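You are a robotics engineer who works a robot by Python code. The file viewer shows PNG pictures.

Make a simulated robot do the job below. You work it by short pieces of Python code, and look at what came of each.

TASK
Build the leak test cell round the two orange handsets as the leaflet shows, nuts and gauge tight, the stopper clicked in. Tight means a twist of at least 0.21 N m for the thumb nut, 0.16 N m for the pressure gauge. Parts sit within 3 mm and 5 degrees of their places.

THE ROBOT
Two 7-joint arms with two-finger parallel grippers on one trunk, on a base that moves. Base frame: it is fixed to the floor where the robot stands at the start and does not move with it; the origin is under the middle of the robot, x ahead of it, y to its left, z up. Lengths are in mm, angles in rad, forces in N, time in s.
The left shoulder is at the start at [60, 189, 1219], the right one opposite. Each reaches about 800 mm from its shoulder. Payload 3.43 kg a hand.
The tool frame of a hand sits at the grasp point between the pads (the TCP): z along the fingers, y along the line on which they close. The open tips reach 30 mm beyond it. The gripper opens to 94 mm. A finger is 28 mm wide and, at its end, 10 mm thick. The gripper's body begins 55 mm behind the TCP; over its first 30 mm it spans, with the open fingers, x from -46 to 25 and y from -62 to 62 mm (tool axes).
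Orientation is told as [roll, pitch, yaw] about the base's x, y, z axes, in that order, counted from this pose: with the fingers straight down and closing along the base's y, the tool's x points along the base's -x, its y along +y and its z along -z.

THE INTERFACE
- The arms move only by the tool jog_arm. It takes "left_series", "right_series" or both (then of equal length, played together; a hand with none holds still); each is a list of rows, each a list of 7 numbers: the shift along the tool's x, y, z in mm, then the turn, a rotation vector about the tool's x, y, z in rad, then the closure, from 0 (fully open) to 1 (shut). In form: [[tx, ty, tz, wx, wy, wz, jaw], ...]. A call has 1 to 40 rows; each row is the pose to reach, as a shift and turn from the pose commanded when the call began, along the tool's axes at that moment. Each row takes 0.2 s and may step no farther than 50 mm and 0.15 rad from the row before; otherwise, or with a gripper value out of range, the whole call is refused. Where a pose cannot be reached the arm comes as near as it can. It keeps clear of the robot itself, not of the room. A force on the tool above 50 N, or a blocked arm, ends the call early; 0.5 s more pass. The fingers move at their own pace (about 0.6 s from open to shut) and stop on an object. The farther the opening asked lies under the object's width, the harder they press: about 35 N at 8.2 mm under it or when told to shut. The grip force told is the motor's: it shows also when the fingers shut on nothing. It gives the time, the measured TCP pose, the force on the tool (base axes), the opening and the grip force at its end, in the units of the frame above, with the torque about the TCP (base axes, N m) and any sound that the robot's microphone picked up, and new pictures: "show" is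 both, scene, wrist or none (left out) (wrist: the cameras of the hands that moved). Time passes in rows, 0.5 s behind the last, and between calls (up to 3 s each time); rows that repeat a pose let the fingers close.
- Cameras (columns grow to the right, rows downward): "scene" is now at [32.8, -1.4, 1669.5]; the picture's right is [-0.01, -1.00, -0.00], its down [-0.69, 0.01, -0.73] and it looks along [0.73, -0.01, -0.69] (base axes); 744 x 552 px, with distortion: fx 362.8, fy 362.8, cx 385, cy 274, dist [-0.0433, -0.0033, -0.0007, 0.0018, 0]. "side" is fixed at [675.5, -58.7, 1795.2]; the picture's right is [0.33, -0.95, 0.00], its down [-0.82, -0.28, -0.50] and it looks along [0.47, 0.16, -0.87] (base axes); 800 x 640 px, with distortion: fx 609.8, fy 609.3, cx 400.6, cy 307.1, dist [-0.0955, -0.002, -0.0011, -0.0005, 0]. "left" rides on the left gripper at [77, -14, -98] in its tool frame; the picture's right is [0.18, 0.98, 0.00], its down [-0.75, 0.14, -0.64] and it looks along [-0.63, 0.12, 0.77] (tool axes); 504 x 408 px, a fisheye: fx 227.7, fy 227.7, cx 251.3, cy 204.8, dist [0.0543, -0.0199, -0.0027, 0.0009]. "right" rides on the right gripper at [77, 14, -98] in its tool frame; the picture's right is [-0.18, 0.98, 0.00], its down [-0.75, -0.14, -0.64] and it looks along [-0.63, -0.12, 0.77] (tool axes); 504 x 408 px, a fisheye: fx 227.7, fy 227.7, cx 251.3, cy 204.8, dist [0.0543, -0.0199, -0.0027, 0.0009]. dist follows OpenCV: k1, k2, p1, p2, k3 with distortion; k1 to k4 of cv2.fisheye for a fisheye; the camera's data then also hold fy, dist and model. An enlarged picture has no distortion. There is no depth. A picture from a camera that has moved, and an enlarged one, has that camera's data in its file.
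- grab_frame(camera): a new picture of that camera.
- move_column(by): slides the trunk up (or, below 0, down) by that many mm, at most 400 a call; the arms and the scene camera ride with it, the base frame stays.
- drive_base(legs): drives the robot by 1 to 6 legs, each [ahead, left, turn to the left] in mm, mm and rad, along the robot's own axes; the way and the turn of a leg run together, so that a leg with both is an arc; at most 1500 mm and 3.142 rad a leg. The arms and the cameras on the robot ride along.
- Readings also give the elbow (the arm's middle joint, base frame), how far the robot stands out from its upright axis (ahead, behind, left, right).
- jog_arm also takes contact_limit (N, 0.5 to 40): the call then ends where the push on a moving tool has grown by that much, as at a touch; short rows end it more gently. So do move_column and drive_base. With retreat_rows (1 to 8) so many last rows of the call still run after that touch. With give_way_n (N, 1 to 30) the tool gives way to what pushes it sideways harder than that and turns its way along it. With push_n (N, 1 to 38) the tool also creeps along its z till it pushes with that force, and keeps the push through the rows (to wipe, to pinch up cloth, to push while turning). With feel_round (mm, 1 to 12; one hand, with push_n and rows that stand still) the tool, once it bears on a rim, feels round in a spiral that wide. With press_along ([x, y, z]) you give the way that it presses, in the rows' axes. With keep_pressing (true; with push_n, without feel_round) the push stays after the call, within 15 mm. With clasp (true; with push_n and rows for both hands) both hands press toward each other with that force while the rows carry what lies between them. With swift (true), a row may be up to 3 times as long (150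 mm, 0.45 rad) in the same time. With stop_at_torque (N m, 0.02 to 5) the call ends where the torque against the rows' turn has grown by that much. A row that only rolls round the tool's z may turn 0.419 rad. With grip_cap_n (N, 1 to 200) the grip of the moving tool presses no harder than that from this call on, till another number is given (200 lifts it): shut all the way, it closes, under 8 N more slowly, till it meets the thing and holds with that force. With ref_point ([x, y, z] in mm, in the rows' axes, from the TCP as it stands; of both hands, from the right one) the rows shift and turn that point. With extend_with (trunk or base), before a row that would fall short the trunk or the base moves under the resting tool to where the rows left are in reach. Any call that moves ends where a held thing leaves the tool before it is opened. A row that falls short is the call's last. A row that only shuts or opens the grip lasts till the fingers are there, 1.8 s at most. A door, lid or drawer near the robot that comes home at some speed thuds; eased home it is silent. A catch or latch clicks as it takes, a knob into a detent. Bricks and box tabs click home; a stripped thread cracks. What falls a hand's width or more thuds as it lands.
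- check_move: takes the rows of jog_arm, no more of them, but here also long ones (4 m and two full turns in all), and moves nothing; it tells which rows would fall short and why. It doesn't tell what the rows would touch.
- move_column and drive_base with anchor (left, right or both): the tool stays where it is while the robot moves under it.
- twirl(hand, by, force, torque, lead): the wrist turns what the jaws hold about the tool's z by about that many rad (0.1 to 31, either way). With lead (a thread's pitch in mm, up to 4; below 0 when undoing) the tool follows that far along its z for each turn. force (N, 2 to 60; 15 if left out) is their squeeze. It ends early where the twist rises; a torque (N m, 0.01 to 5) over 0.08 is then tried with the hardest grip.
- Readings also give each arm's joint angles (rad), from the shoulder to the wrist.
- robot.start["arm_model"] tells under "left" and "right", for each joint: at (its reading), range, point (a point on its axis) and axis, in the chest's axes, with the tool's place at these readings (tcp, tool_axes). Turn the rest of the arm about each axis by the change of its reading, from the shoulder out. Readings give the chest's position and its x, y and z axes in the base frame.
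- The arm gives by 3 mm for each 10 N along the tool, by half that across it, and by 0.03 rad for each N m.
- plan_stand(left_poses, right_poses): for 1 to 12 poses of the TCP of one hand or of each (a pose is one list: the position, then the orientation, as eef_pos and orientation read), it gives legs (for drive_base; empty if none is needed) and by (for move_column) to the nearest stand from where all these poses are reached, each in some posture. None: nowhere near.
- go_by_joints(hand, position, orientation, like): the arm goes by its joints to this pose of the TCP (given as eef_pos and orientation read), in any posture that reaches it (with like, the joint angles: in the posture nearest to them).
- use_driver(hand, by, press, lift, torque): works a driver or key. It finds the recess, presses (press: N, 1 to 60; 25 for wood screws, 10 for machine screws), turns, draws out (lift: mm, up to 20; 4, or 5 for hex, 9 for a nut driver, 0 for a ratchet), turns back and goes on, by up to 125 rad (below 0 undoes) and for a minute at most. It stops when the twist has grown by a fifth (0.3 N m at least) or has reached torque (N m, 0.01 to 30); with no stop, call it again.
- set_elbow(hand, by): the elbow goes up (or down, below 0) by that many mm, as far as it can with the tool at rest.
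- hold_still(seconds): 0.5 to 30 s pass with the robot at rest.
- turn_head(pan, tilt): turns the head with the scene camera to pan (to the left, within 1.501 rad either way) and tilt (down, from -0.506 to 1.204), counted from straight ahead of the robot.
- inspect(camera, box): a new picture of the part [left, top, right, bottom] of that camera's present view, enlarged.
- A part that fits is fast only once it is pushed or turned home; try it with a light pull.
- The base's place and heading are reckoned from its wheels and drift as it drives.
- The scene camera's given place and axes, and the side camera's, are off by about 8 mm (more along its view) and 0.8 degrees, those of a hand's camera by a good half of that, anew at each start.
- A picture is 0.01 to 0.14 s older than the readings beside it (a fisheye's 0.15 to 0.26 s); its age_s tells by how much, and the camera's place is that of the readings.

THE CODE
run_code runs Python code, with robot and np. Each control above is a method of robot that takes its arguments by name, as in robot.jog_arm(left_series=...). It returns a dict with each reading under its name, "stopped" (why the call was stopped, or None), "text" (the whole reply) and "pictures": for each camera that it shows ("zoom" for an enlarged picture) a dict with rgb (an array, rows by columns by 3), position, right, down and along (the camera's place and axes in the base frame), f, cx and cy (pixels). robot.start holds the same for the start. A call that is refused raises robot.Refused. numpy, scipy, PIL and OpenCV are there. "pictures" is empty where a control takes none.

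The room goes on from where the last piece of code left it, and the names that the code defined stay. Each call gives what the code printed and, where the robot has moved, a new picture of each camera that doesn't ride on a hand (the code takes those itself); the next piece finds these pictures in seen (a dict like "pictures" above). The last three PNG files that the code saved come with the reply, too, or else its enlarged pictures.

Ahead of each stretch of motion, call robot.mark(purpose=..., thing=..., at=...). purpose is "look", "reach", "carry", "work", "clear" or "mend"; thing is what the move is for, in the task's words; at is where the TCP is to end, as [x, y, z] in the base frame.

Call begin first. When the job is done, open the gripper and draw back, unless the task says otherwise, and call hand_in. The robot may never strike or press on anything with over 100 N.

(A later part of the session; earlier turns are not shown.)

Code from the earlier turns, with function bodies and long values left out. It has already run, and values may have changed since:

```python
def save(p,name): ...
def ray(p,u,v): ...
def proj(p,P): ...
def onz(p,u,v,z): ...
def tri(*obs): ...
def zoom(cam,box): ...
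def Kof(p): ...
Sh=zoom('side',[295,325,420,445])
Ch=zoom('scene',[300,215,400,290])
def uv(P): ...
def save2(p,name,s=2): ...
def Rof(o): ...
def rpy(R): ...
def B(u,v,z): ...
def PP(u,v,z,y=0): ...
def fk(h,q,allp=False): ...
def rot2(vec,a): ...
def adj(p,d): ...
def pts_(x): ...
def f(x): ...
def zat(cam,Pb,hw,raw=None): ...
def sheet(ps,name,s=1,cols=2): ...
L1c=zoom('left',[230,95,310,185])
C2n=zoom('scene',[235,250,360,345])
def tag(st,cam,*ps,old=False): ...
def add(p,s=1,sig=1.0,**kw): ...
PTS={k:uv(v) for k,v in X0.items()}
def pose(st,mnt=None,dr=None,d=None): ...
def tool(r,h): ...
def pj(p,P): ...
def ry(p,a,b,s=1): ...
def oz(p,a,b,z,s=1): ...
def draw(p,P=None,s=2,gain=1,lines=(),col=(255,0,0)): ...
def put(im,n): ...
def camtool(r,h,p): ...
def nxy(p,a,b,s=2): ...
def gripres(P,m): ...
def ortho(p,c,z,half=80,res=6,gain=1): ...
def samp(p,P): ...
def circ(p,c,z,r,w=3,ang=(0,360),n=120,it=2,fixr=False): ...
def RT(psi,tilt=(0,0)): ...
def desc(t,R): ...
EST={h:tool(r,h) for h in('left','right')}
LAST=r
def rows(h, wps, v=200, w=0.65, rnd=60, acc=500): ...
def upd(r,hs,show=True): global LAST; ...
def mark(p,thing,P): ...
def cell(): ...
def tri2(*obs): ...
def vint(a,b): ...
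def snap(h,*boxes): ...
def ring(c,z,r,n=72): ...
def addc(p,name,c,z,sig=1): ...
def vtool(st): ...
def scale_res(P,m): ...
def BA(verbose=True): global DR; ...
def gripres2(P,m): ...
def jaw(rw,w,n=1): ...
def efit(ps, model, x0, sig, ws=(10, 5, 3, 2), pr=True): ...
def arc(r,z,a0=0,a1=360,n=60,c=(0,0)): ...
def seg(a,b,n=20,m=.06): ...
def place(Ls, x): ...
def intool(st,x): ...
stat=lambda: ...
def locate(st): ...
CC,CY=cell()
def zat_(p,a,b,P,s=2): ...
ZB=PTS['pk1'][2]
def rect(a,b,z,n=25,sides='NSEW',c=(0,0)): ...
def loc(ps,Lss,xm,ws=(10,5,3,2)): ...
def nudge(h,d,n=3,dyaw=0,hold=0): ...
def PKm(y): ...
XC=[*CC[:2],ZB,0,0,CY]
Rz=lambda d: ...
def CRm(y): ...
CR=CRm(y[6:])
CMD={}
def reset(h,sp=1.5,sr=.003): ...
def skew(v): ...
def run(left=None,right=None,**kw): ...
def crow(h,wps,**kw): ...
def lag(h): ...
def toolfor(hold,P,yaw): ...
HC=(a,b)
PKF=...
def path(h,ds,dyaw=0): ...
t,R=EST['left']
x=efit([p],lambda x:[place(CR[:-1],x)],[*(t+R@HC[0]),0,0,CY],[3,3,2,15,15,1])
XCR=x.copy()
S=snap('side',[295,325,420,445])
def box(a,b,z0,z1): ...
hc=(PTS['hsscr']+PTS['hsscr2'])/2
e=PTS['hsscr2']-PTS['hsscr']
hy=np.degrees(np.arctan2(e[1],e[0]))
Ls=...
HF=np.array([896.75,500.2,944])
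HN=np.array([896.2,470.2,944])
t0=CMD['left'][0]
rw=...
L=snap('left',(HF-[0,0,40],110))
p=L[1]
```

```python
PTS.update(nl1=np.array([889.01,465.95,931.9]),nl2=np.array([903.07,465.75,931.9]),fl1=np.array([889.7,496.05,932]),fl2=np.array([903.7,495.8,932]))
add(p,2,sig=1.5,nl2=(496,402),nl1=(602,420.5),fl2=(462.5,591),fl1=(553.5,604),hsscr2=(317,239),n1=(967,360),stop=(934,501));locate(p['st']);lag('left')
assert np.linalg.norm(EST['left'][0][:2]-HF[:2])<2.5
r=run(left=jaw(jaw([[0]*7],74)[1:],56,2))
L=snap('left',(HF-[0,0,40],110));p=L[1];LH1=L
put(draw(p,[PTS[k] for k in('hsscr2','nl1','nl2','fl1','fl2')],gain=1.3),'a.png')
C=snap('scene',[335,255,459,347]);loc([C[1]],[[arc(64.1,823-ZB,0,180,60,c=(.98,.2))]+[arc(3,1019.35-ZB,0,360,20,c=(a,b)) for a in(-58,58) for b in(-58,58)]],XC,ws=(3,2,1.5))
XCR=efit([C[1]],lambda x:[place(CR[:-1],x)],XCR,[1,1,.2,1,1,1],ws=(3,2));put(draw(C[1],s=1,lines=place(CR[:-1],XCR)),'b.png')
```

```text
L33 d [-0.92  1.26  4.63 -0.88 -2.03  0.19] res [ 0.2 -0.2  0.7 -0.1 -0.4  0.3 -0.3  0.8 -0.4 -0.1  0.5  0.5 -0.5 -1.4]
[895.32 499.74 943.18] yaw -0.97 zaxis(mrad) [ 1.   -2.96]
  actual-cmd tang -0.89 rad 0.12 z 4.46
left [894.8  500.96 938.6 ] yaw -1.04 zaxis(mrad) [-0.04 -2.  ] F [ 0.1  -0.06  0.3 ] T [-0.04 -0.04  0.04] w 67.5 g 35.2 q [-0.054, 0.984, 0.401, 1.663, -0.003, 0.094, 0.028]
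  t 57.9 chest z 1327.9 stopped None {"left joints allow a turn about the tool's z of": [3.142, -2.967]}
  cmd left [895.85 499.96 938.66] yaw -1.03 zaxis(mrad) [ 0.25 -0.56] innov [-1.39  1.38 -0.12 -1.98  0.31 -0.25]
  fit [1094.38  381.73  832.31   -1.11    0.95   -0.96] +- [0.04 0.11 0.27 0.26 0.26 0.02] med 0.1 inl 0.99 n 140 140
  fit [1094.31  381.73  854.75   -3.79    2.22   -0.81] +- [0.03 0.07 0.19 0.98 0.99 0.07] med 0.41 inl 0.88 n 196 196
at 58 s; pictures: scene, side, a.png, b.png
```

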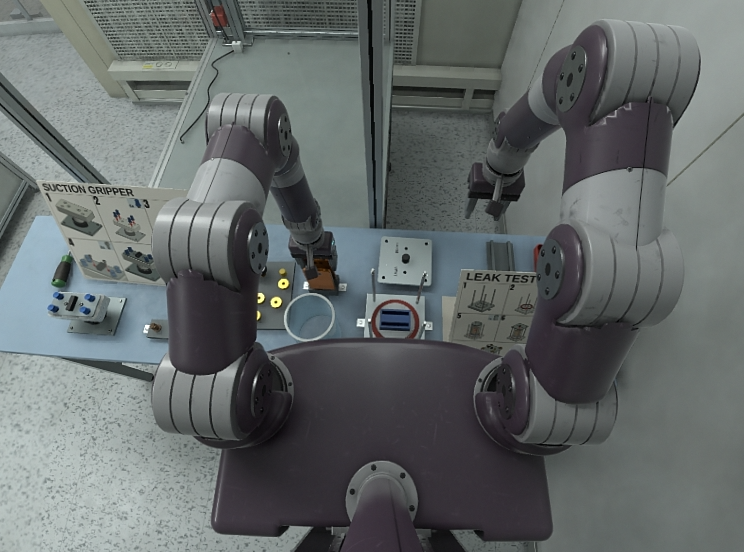

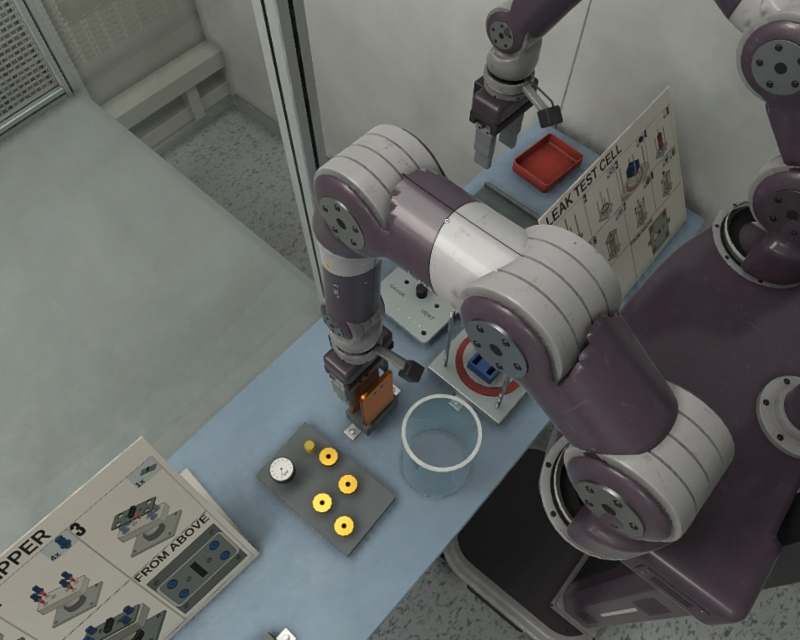

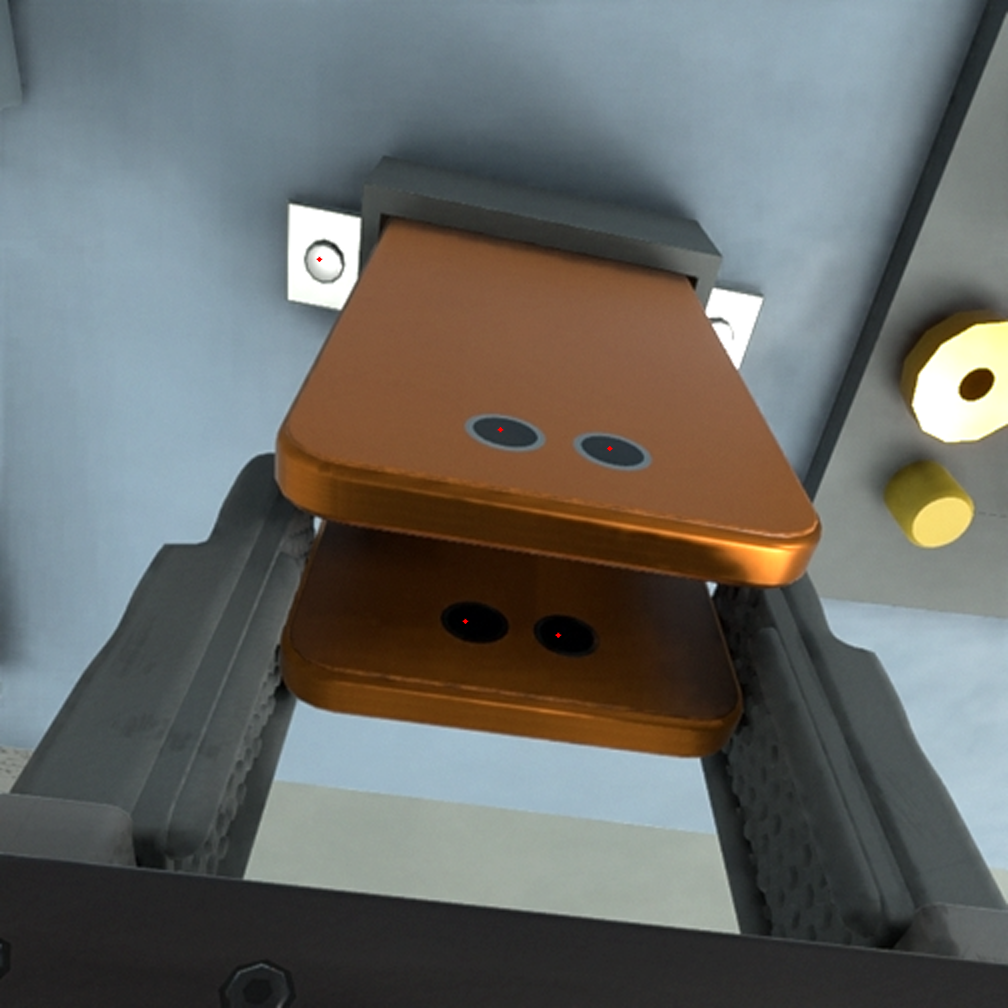

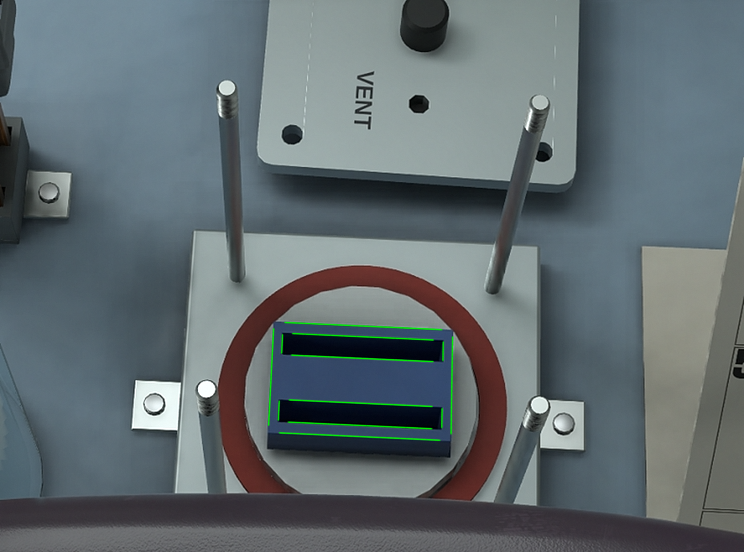

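```python
XCR=np.array([1094.3,381.7,854.2,0,0,-0.8]);SLOT={k:place([np.array([[0,s,0.]])],XCR)[0][0] for k,s in(('F',14.95),('N',-14.95))}
def settle(*hs): return upd(robot.hold_still(seconds=0.5),hs,show=False)
t0=CMD['left'][0];s=SLOT['F']
mark('carry','rear handset',(s[0],s[1],959))
rw=crow('left',[((t0[0],t0[1],1020),None,None),((t0[0]+30,t0[1]-10,1182),RT(-.8),None),((s[0],s[1],1182),None,None),((s[0],s[1],994),None,None)],v=150,rnd=[30,70,30],acc=300)
print(len(rw),robot.check_move(left_series=rw)['text'])
r=run(left=rw);settle('left')
L=snap('left',(s+[0,-8,0],52),(s+[0,0,70],100));S=snap('side',[425,290,557,405])
put(draw(L[1],gain=1.6,lines=place(CR[:-1],XCR)),'a.png');put(draw(L[2],gain=1.3),'b.png');put(draw(S[1],s=1,gain=1.3),'c.png')
```

```text
23 every row is in reach
left [1096.15  397.43  998.1 ] yaw -1.04 zaxis(mrad) [-2.04 -1.96] F [-0.01  0.54 -1.9 ] T [-0.02  0.04 -0.01] w 67.7 g 35.1 q [-0.723, 0.777, 0.429, 1.843, -0.002, 0.093, 0.695]
  t 62.8 chest z 1331.9 stopped None {"left joints allow a turn about the tool's z of": [3.84, -2.269]}
  cmd left [1094.81  396.8   995.01] yaw -0.84 zaxis(mrad) [ 0.13 -0.74] innov [ 1.64  0.78  4.1  -1.97  2.03 -4.14]
at 63 s; pictures: scene, side, a.png, b.png, c.png
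```

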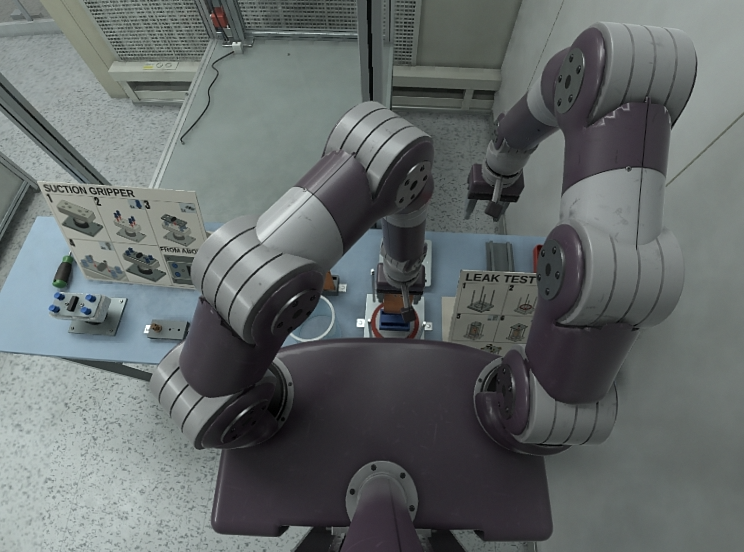

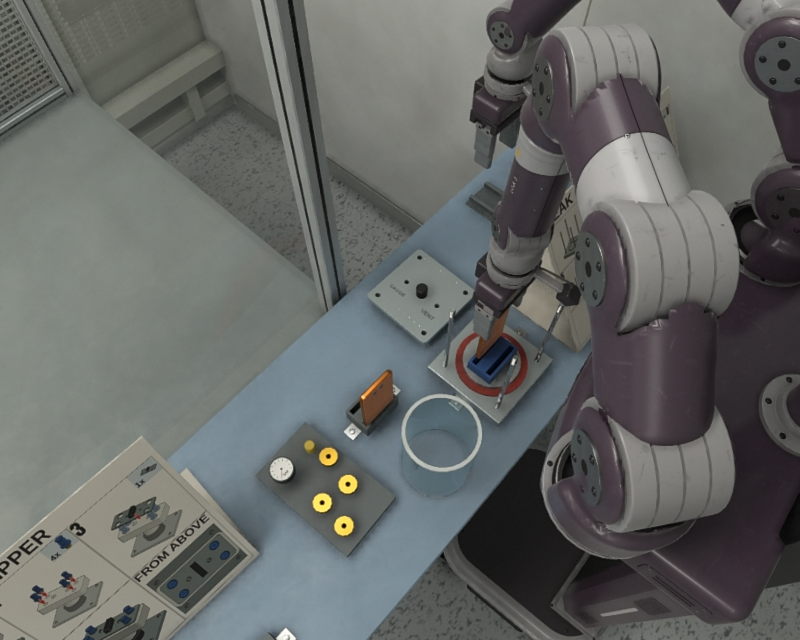

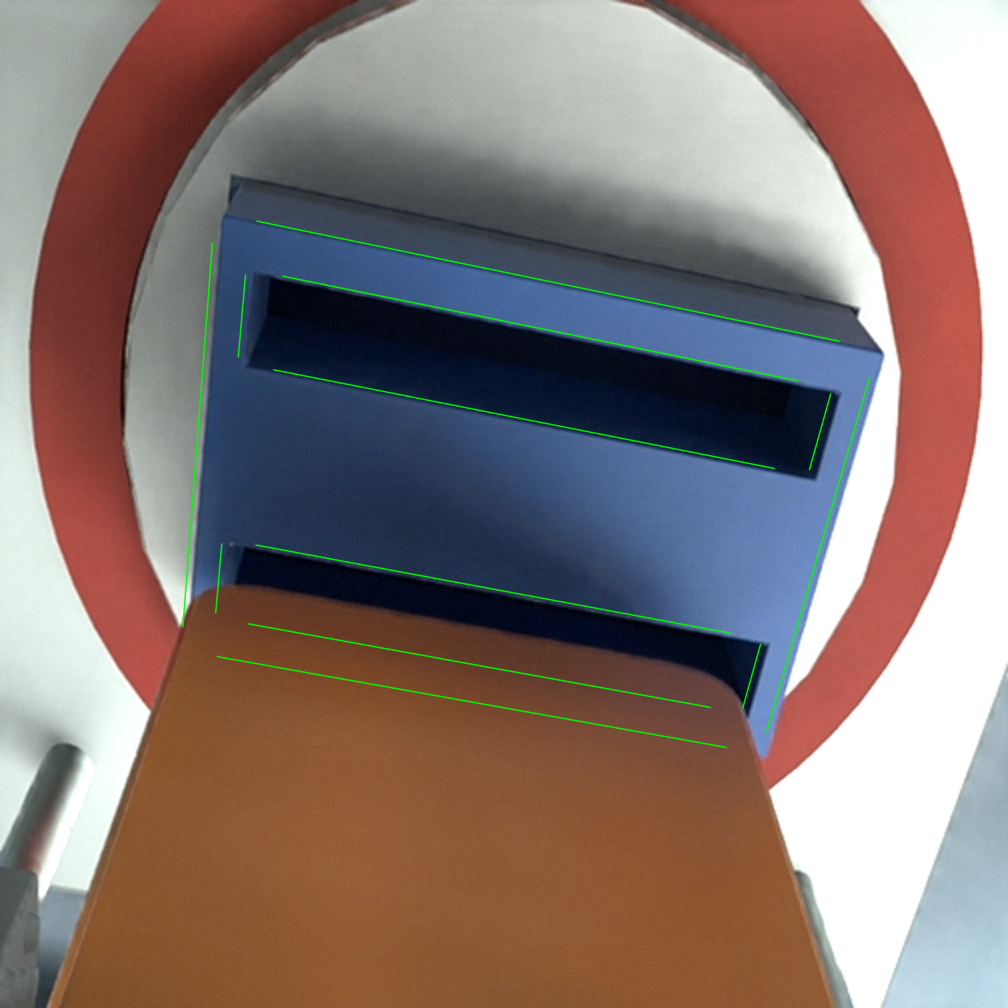

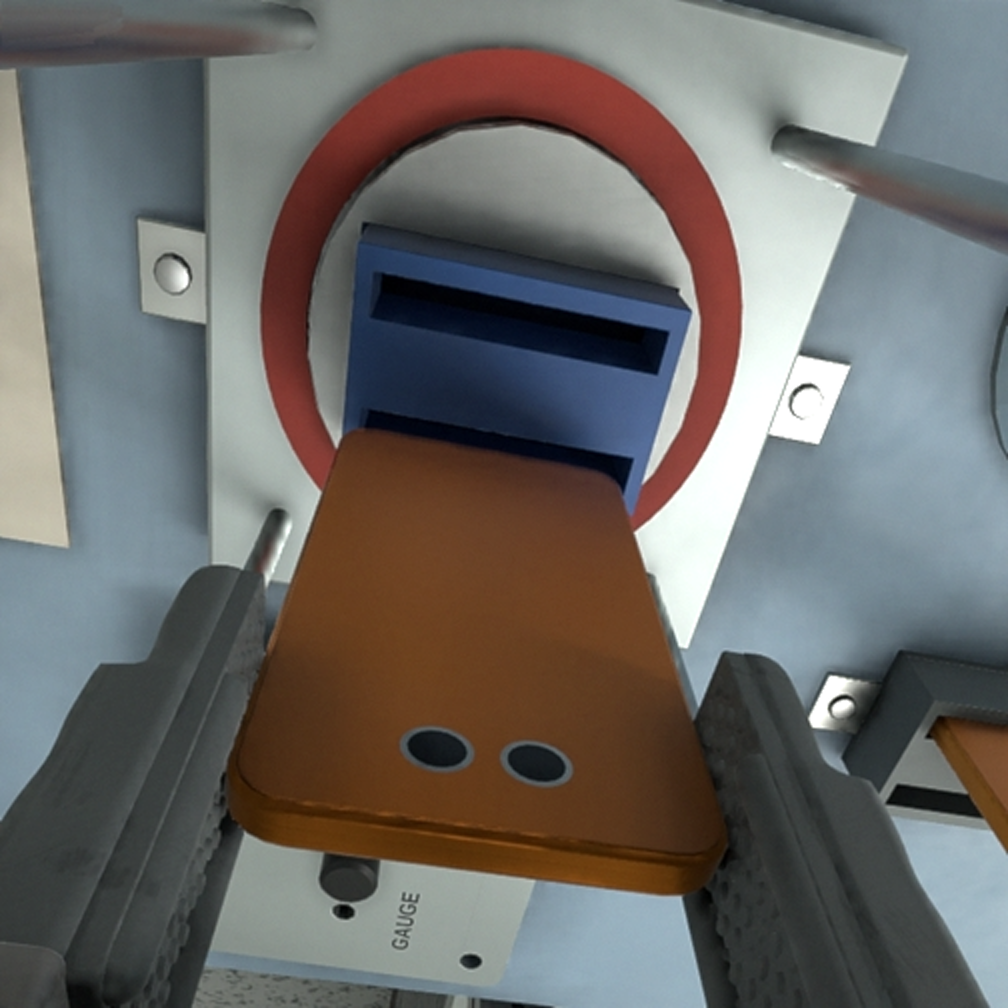

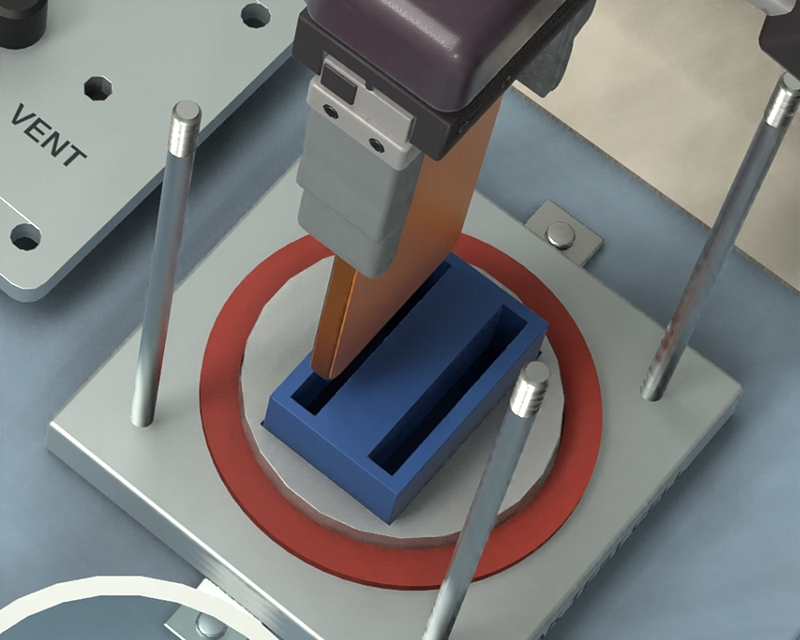

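```python
def cxz(x,y,z,r,n=24): a=np.linspace(0,2*np.pi,n);return np.stack([x+r*np.cos(a),np.full(n,y),z+r*np.sin(a)],1)
def HSm(y):
    w,lr=y[6],y[7];bot=seg((-26,-4.1,.8),(26,-4.1,.8),25)
    return [place(Ls,y[:6]) for Ls in ([bot,seg((-w,-3.2,8),(-w,-3.2,65),20),seg((w,-3.2,8),(w,-3.2,65),20)],
      [seg((-w,-3.2,60),(-w,-3.2,100),15),seg((w,-3.2,60),(w,-3.2,100),15),cxz(-7,-4.3,128,lr),cxz(7,-4.3,128,lr),seg((-25,3.3,140),(25,3.3,140),15)],
      [seg((-26,-4.1,.8),(15,-4.1,.8),25),seg((-w+.8,4.1,8),(-w+.8,4.1,75),25),seg((w-.8,-4.1,30),(w-.8,-4.1,95),25)])]
CRF=[CR[i] for i in(1,2,3,5,8,9,10,11)]
def hmeas(L,S,s,Ls):
    loc([L[1]],[Ls],XCR,ws=(10,5,3,2));lag('left');t,R=EST['left'];b=t+R@[0,0,135]
    y=efit([L[1],L[2],S[1]],HSm,[*b,0,0,XCR[5],33.9,5],[2,2,1.5,10,10,1,.15,.3],ws=(10,6,3,2));print('bottom - slot',y[:3]-s,'yaw',y[5]-XCR[5])
    put(draw(L[1],gain=1.6,lines=place(Ls,XCR)+HSm(y)[0]),'a.png');put(draw(S[1],s=1,gain=1.3,lines=HSm(y)[2]),'b.png');return y
y=hmeas(L,S,s,CRF);put(draw(L[2],gain=1.3,lines=HSm(y)[1]),'c.png');print(LAST['chest position'],desc(*tool(LAST,'left')))
```

```text
fit [1093.46  381.92  855.06    0.62   -1.14   -0.93] +- [0.02 0.03 0.1  1.85 1.9  0.04] med 0.11 inl 0.97 n 135 135
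  L36 [1097.95  396.21  996.32] yaw -0.87 zaxis(mrad) [-2.61 -2.22]
  actual-cmd tang 2.76 rad 1.60 z 1.31
  fit [1098.22  397.77  860.67    8.57   -0.14   -0.61   33.71    4.08] +- [0.04 0.03 0.07 0.37 0.45 0.05 0.02 0.03] med 0.23 inl 0.84 n 224 233
bottom - slot [3.71 1.12 6.47] yaw 0.19100137973854425
[1023.9, -328.2, 1331.8] [1096.28  397.38  998.5 ] yaw -1.04 zaxis(mrad) [-2.04 -1.96]
at 63 s; pictures: a.png, b.png, c.png
```

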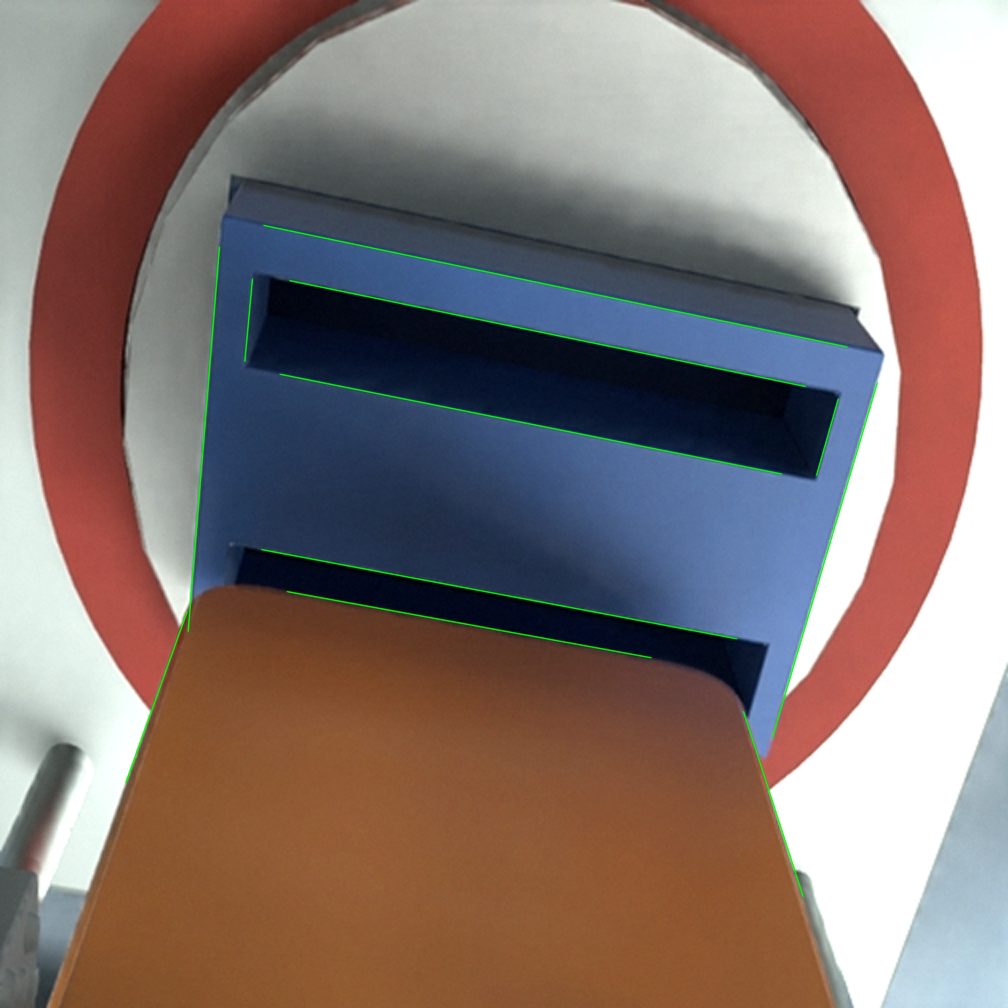

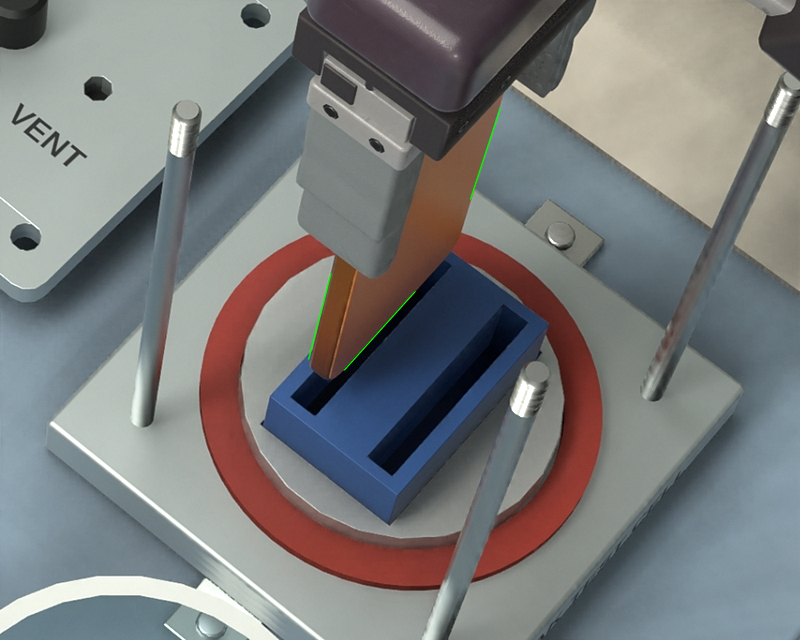

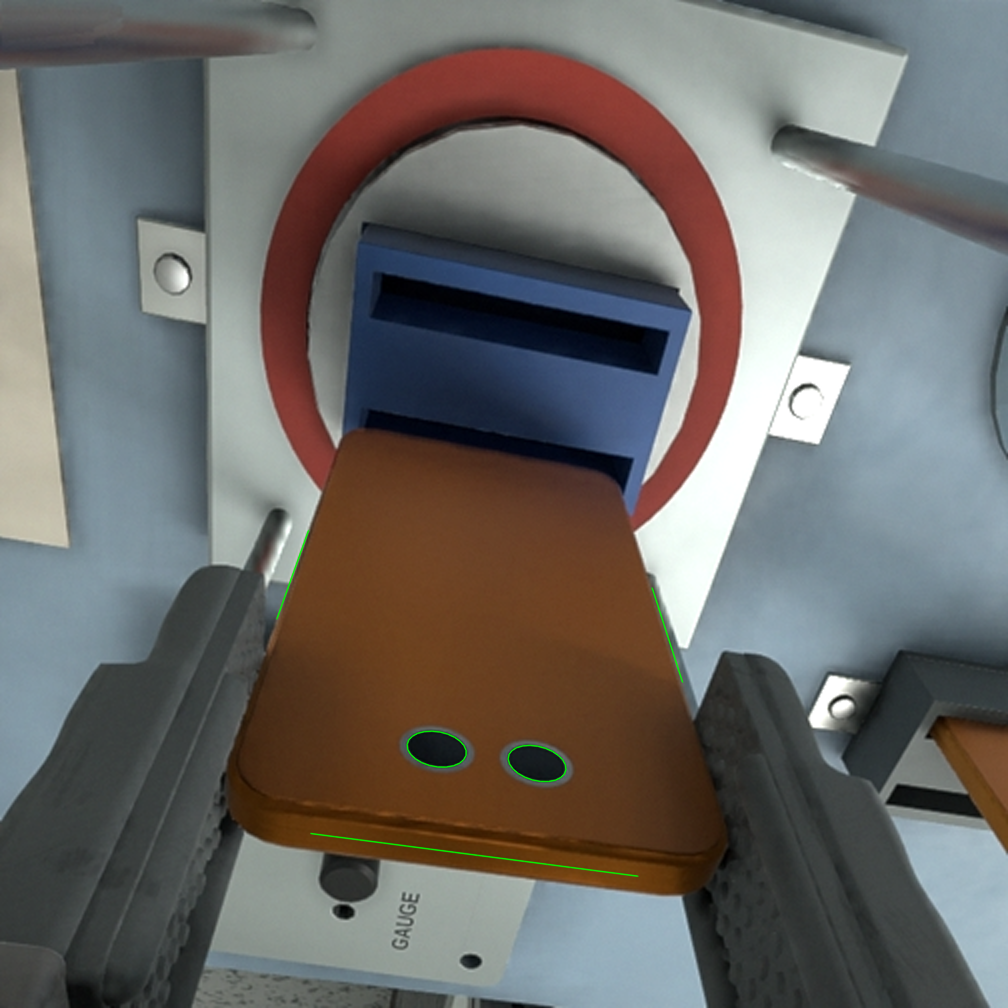

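```python
def HSm(y):
    w,lr=y[6],y[7]-.92;bot=seg((-26,-4.1,.8),(26,-4.1,.8),25)
    return [place(Ls,y[:6]) for Ls in ([bot,seg((-w,-3.2,8),(-w,-3.2,65),20),seg((w,-3.2,8),(w,-3.2,65),20)],
      [seg((-w,-3.2,60),(-w,-3.2,100),15),seg((w,-3.2,60),(w,-3.2,100),15),cxz(-7,-4.3,128,lr),cxz(7,-4.3,128,lr)],
      [seg((-26,-4.1,.8),(15,-4.1,.8),25),seg((-w+.8,4.1,8),(-w+.8,4.1,75),25),seg((w-.8,-4.1,30),(w-.8,-4.1,95),25)])]
r=run(left=nudge('left',(-2.6,-0.9,-4),3));settle('left')
L=snap('left',(s+[0,-8,0],52),(s+[0,0,70],100));S=snap('side',[425,290,557,405]);y=hmeas(L,S,s,CRF);print(LAST['chest position'])
```

```text
left [1094.43  395.31  992.2 ] yaw -0.98 zaxis(mrad) [-1.05 -2.98] F [ 0.67 -0.05 -1.5 ] T [ 0.03 -0.01 -0.01] w 67.5 g 35.7 q [-0.719, 0.787, 0.44, 1.841, -0.002, 0.075, 0.689]
  t 64.2 chest z 1331.9 stopped None {"left joints allow a turn about the tool's z of": [4.189, -2.269]}
  cmd left [1092.6   395.8   991.24] yaw -0.86 zaxis(mrad) [-0.03 -1.16] innov [ 2.21 -0.6   1.2  -2.25  1.18 -2.43]
  fit [1094.55  382.06  853.86    0.69   -1.35   -0.93] +- [0.02 0.03 0.1  1.84 1.88 0.04] med 0.19 inl 0.99 n 135 135
  L38 [1094.88  394.8   990.82] yaw -0.87 zaxis(mrad) [-3.15 -2.38]
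  actual-cmd tang 2.38 rad 0.73 z -0.43
  fit [1095.14  396.34  855.24    9.08    0.11   -0.67   33.64    4.99] +- [0.04 0.03 0.08 0.37 0.47 0.05 0.02 0.03] med 0.22 inl 0.86 n 218 218
bottom - slot [ 0.63 -0.31  1.04] yaw 0.12838886883568312
[1023.9, -328.2, 1331.9]
at 65 s; pictures: scene, side, a.png, b.png
```

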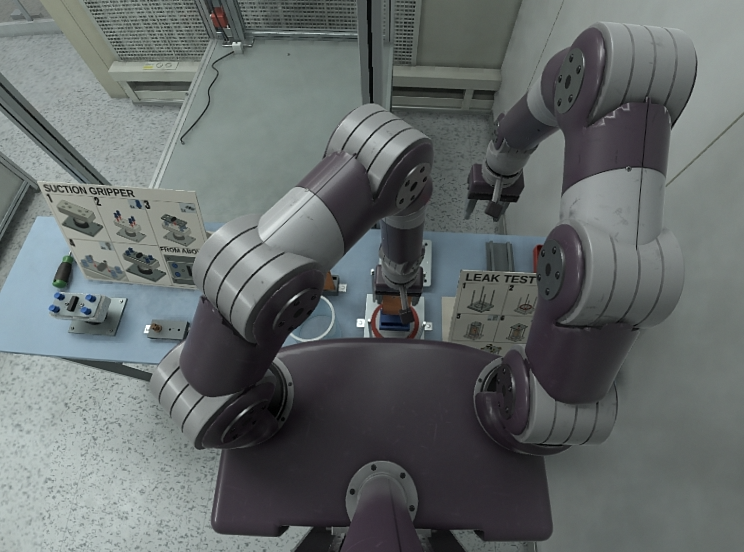

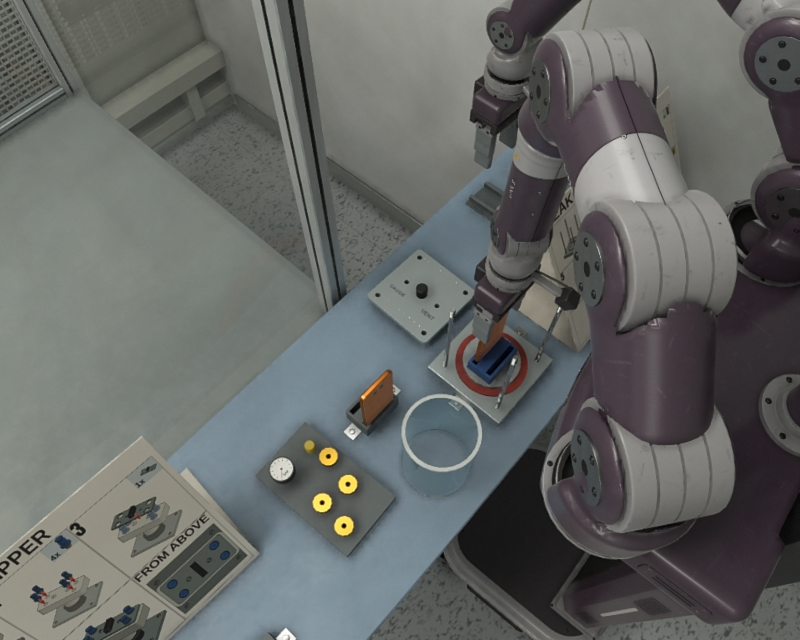

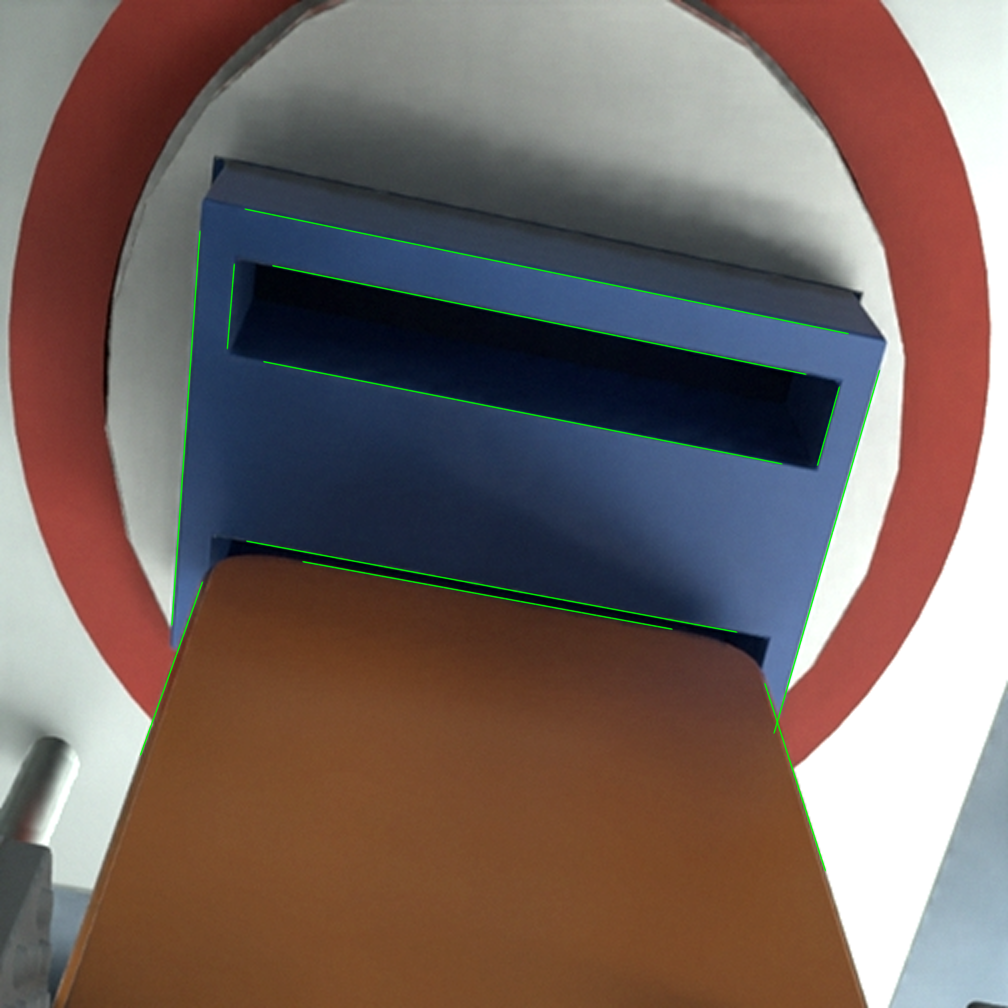

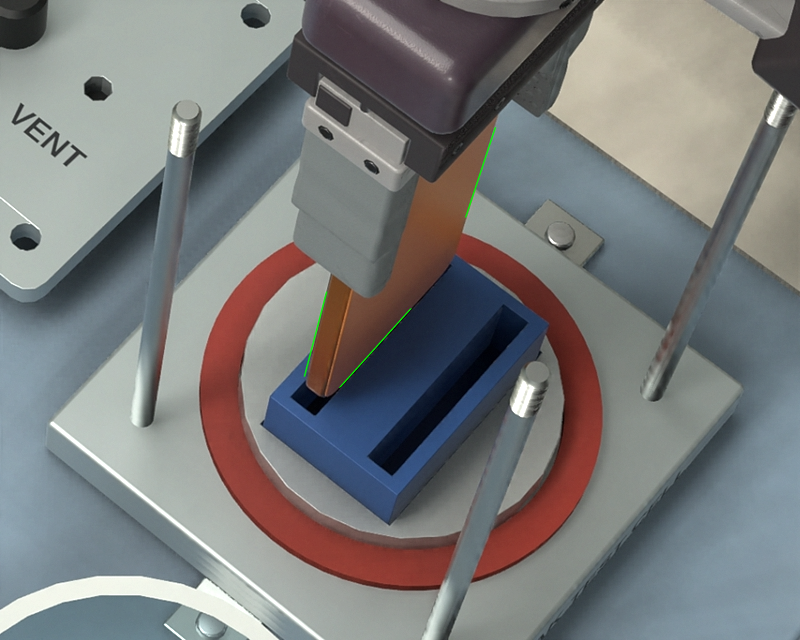

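```python
r=run(left=path('left',[(0,.1,-z) for z in(1.5,3.5,6,10,14.5,19,23.5,27,29.5,31.5,33,34.5,36)]),contact_limit=7);settle('left')
L=snap('left',(s+[0,-8,0],58),(s+[0,0,50],100));S=snap('side',[425,290,557,405])
loc([L[1]],[CRF[:1]+CRF[4:]],XCR);put(draw(L[2],gain=1.3),'a.png');put(draw(S[1],s=1,gain=1.3),'b.png')
```

```text
left [1093.11  395.09  960.3 ] yaw -0.98 zaxis(mrad) [-1.02 -0.98] F [ 0.13 -0.05 -0.9 ] T [0.02 0.02 0.01] w 67.5 g 35.6 q [-0.714, 0.883, 0.461, 1.77, -0.005, 0.03, 0.689]
  t 67.9 chest z 1331.8 stopped stopped in row 13 (left hand): the force on the tool changed by as much as was asked; the commanded pose now lies on the row's line, as far along as the tool got {"left joints allow a turn about the tool's z of": [6.283, -5.061], 'stopped in row 13 (left hand)': "the force on the tool changed by as much as was asked; the commanded pose now lies on the row's line, as far along as the tool got"}
  fit [1092.75  380.26  854.63   -0.56    0.47   -1.07] +- [0.03 0.03 0.14 1.98 1.98 0.05] med 0.11 inl 0.99 n 73 73
  L40 [1093.39  395.7   958.47] yaw -0.83 zaxis(mrad) [-2.1  -2.56]
at 68 s; pictures: scene, side, a.png, b.png
```

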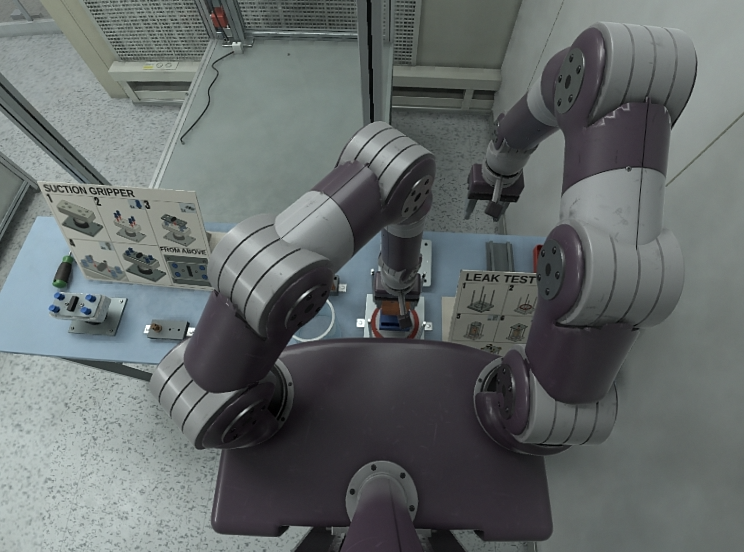

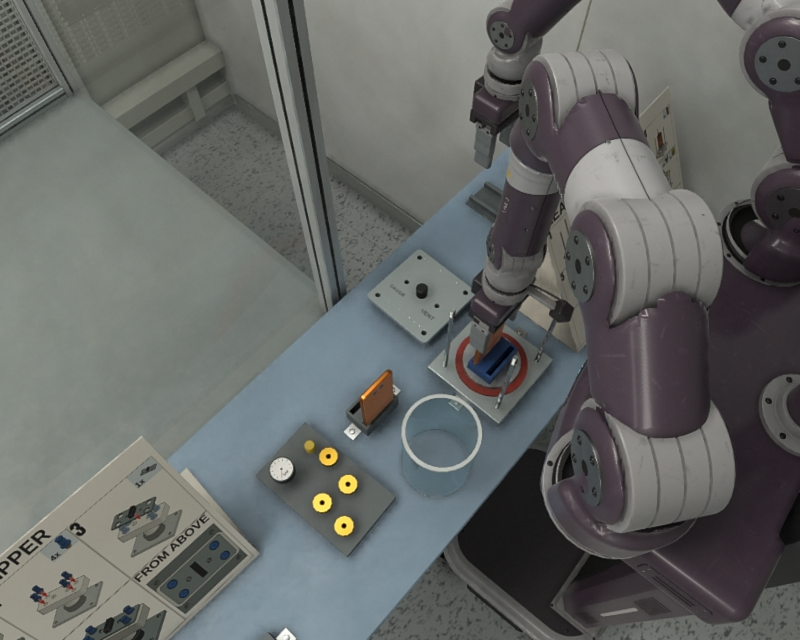

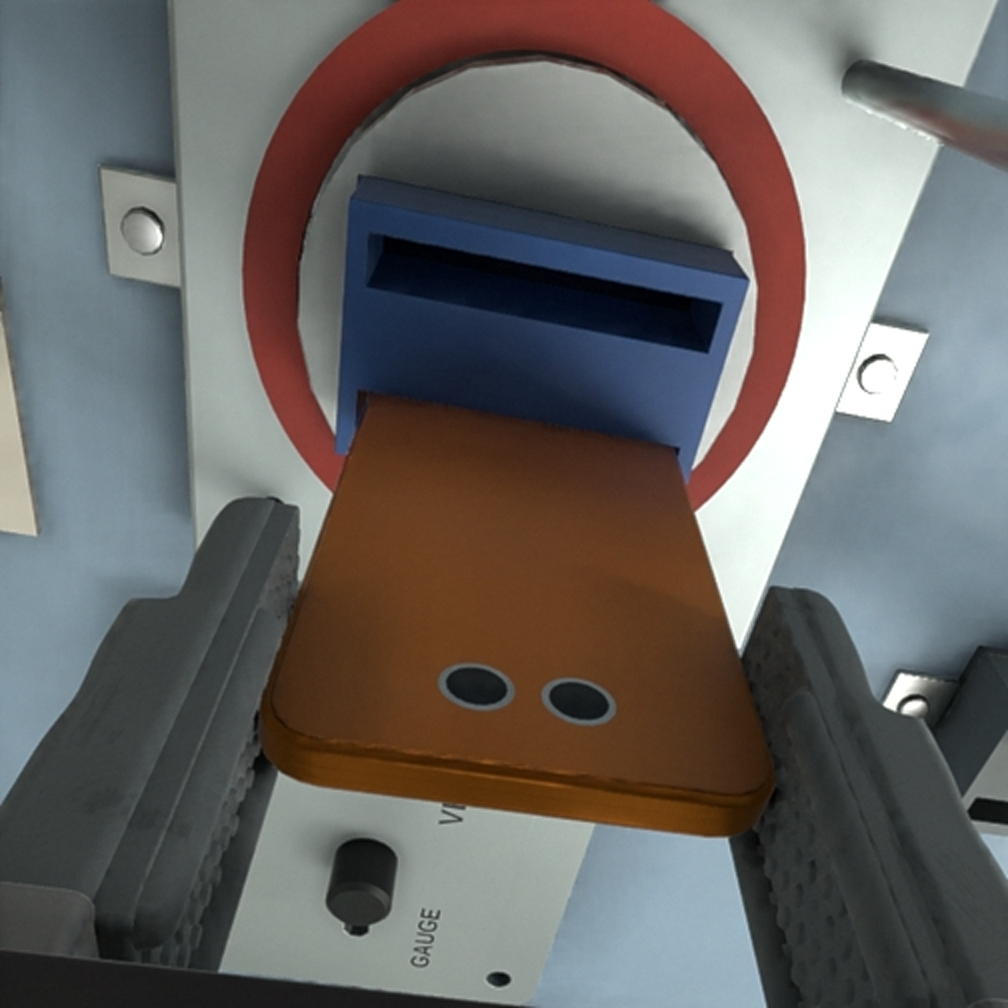

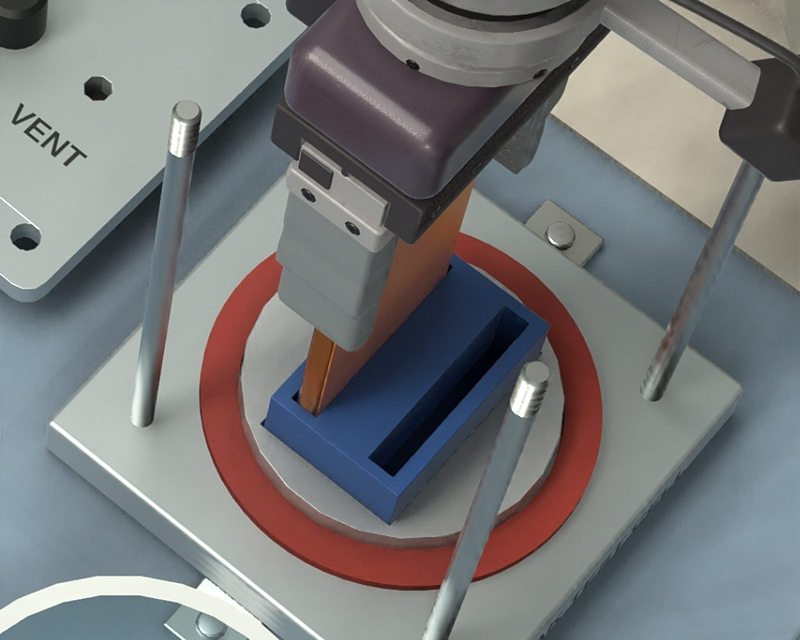

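```python
t0=CMD['left'][0]
mark('clear','rear handset',(t0[0],t0[1],1080))
run(left=[[0,0,0,0,0,0,1-86/94.2]])
mark('reach','front handset',HN-[0,0,5])
t0=CMD['left'][0];g=HN+[0.8,0,-5]
rw=crow('left',[((t0[0],t0[1],1095),None,None),((g[0],g[1],1085),RT(hy),None),(g,None,None)],v=180,rnd=[35,60])
r=run(left=rw);settle('left')
L=snap('left',(HN-[0,0,40],110));p=L[1]
put(draw(p,[PTS[k] for k in('hsscr2','nl1','nl2','n1','stop')],gain=1.3),'a.png')
C=snap('scene',[335,255,459,347]);RODS=[arc(3,1019.35-ZB,0,360,20,c=(a,b)) for a in(-58,58) for b in(-58,58)]
loc([C[1]],[[arc(64.1,823-ZB,-20,40,30,c=(.98,.2)),arc(64.1,823-ZB,130,170,30,c=(.98,.2))]+RODS],XC,ws=(4,2,1.5))
x=efit([C[1]],lambda x:[place([CR[i] for i in(1,2,3,8,9,10,11)],x)],XCR,[1,1,.05,.1,.1,1],ws=(3,2));put(draw(C[1],s=1,lines=place(CR[:-1],x)),'b.png')
```

```text
left [1092.84  394.98  960.5 ] yaw -0.98 zaxis(mrad) [-1.05 -2.98] F [ 0.34 -0.19  0.39] T [ 0.01  0.   -0.02] w 85.5 g 0.1 q [-0.714, 0.883, 0.459, 1.77, 0.002, 0.03, 0.682]
  t 68.7 chest z 1331.9 stopped None {"left joints allow a turn about the tool's z of": [6.283, -5.061]}
  cmd left [1092.97  395.03  960.44] yaw -0.98 zaxis(mrad) [-1.03 -1.98] innov [-0.28 -0.11  0.2  -2.    0.03  0.  ]
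left [893.36 470.49 938.  ] yaw -0.46 zaxis(mrad) [-0.98  2.01] F [ 0.06 -0.41  0.1 ] T [ 0.   -0.01  0.01] w 85.5 g 0.0 q [-0.056, 0.909, 0.541, 1.681, -0.07, 0.007, 0.101]
  t 72.2 chest z 1331.6 stopped None {"left joints allow a turn about the tool's z of": [5.76, -5.76]}
  cmd left [895.6  469.85 938.61] yaw -0.85 zaxis(mrad) [-0.03  0.56] innov [-3.64  0.29 -1.    2.01  0.97 10.25]
  fit [1094.34  381.76  832.3    -1.49    1.05   -0.96] +- [0.04 0.14 0.27 0.39 0.23 0.02] med 0.1 inl 1.0 n 140 140
  fit [1094.22  381.29  854.22   -0.     -0.     -0.98] +- [0.04 0.04 0.05 0.1  0.1  0.08] med 0.36 inl 0.89 n 123 123
at 73 s; pictures: scene, side, a.png, b.png
```

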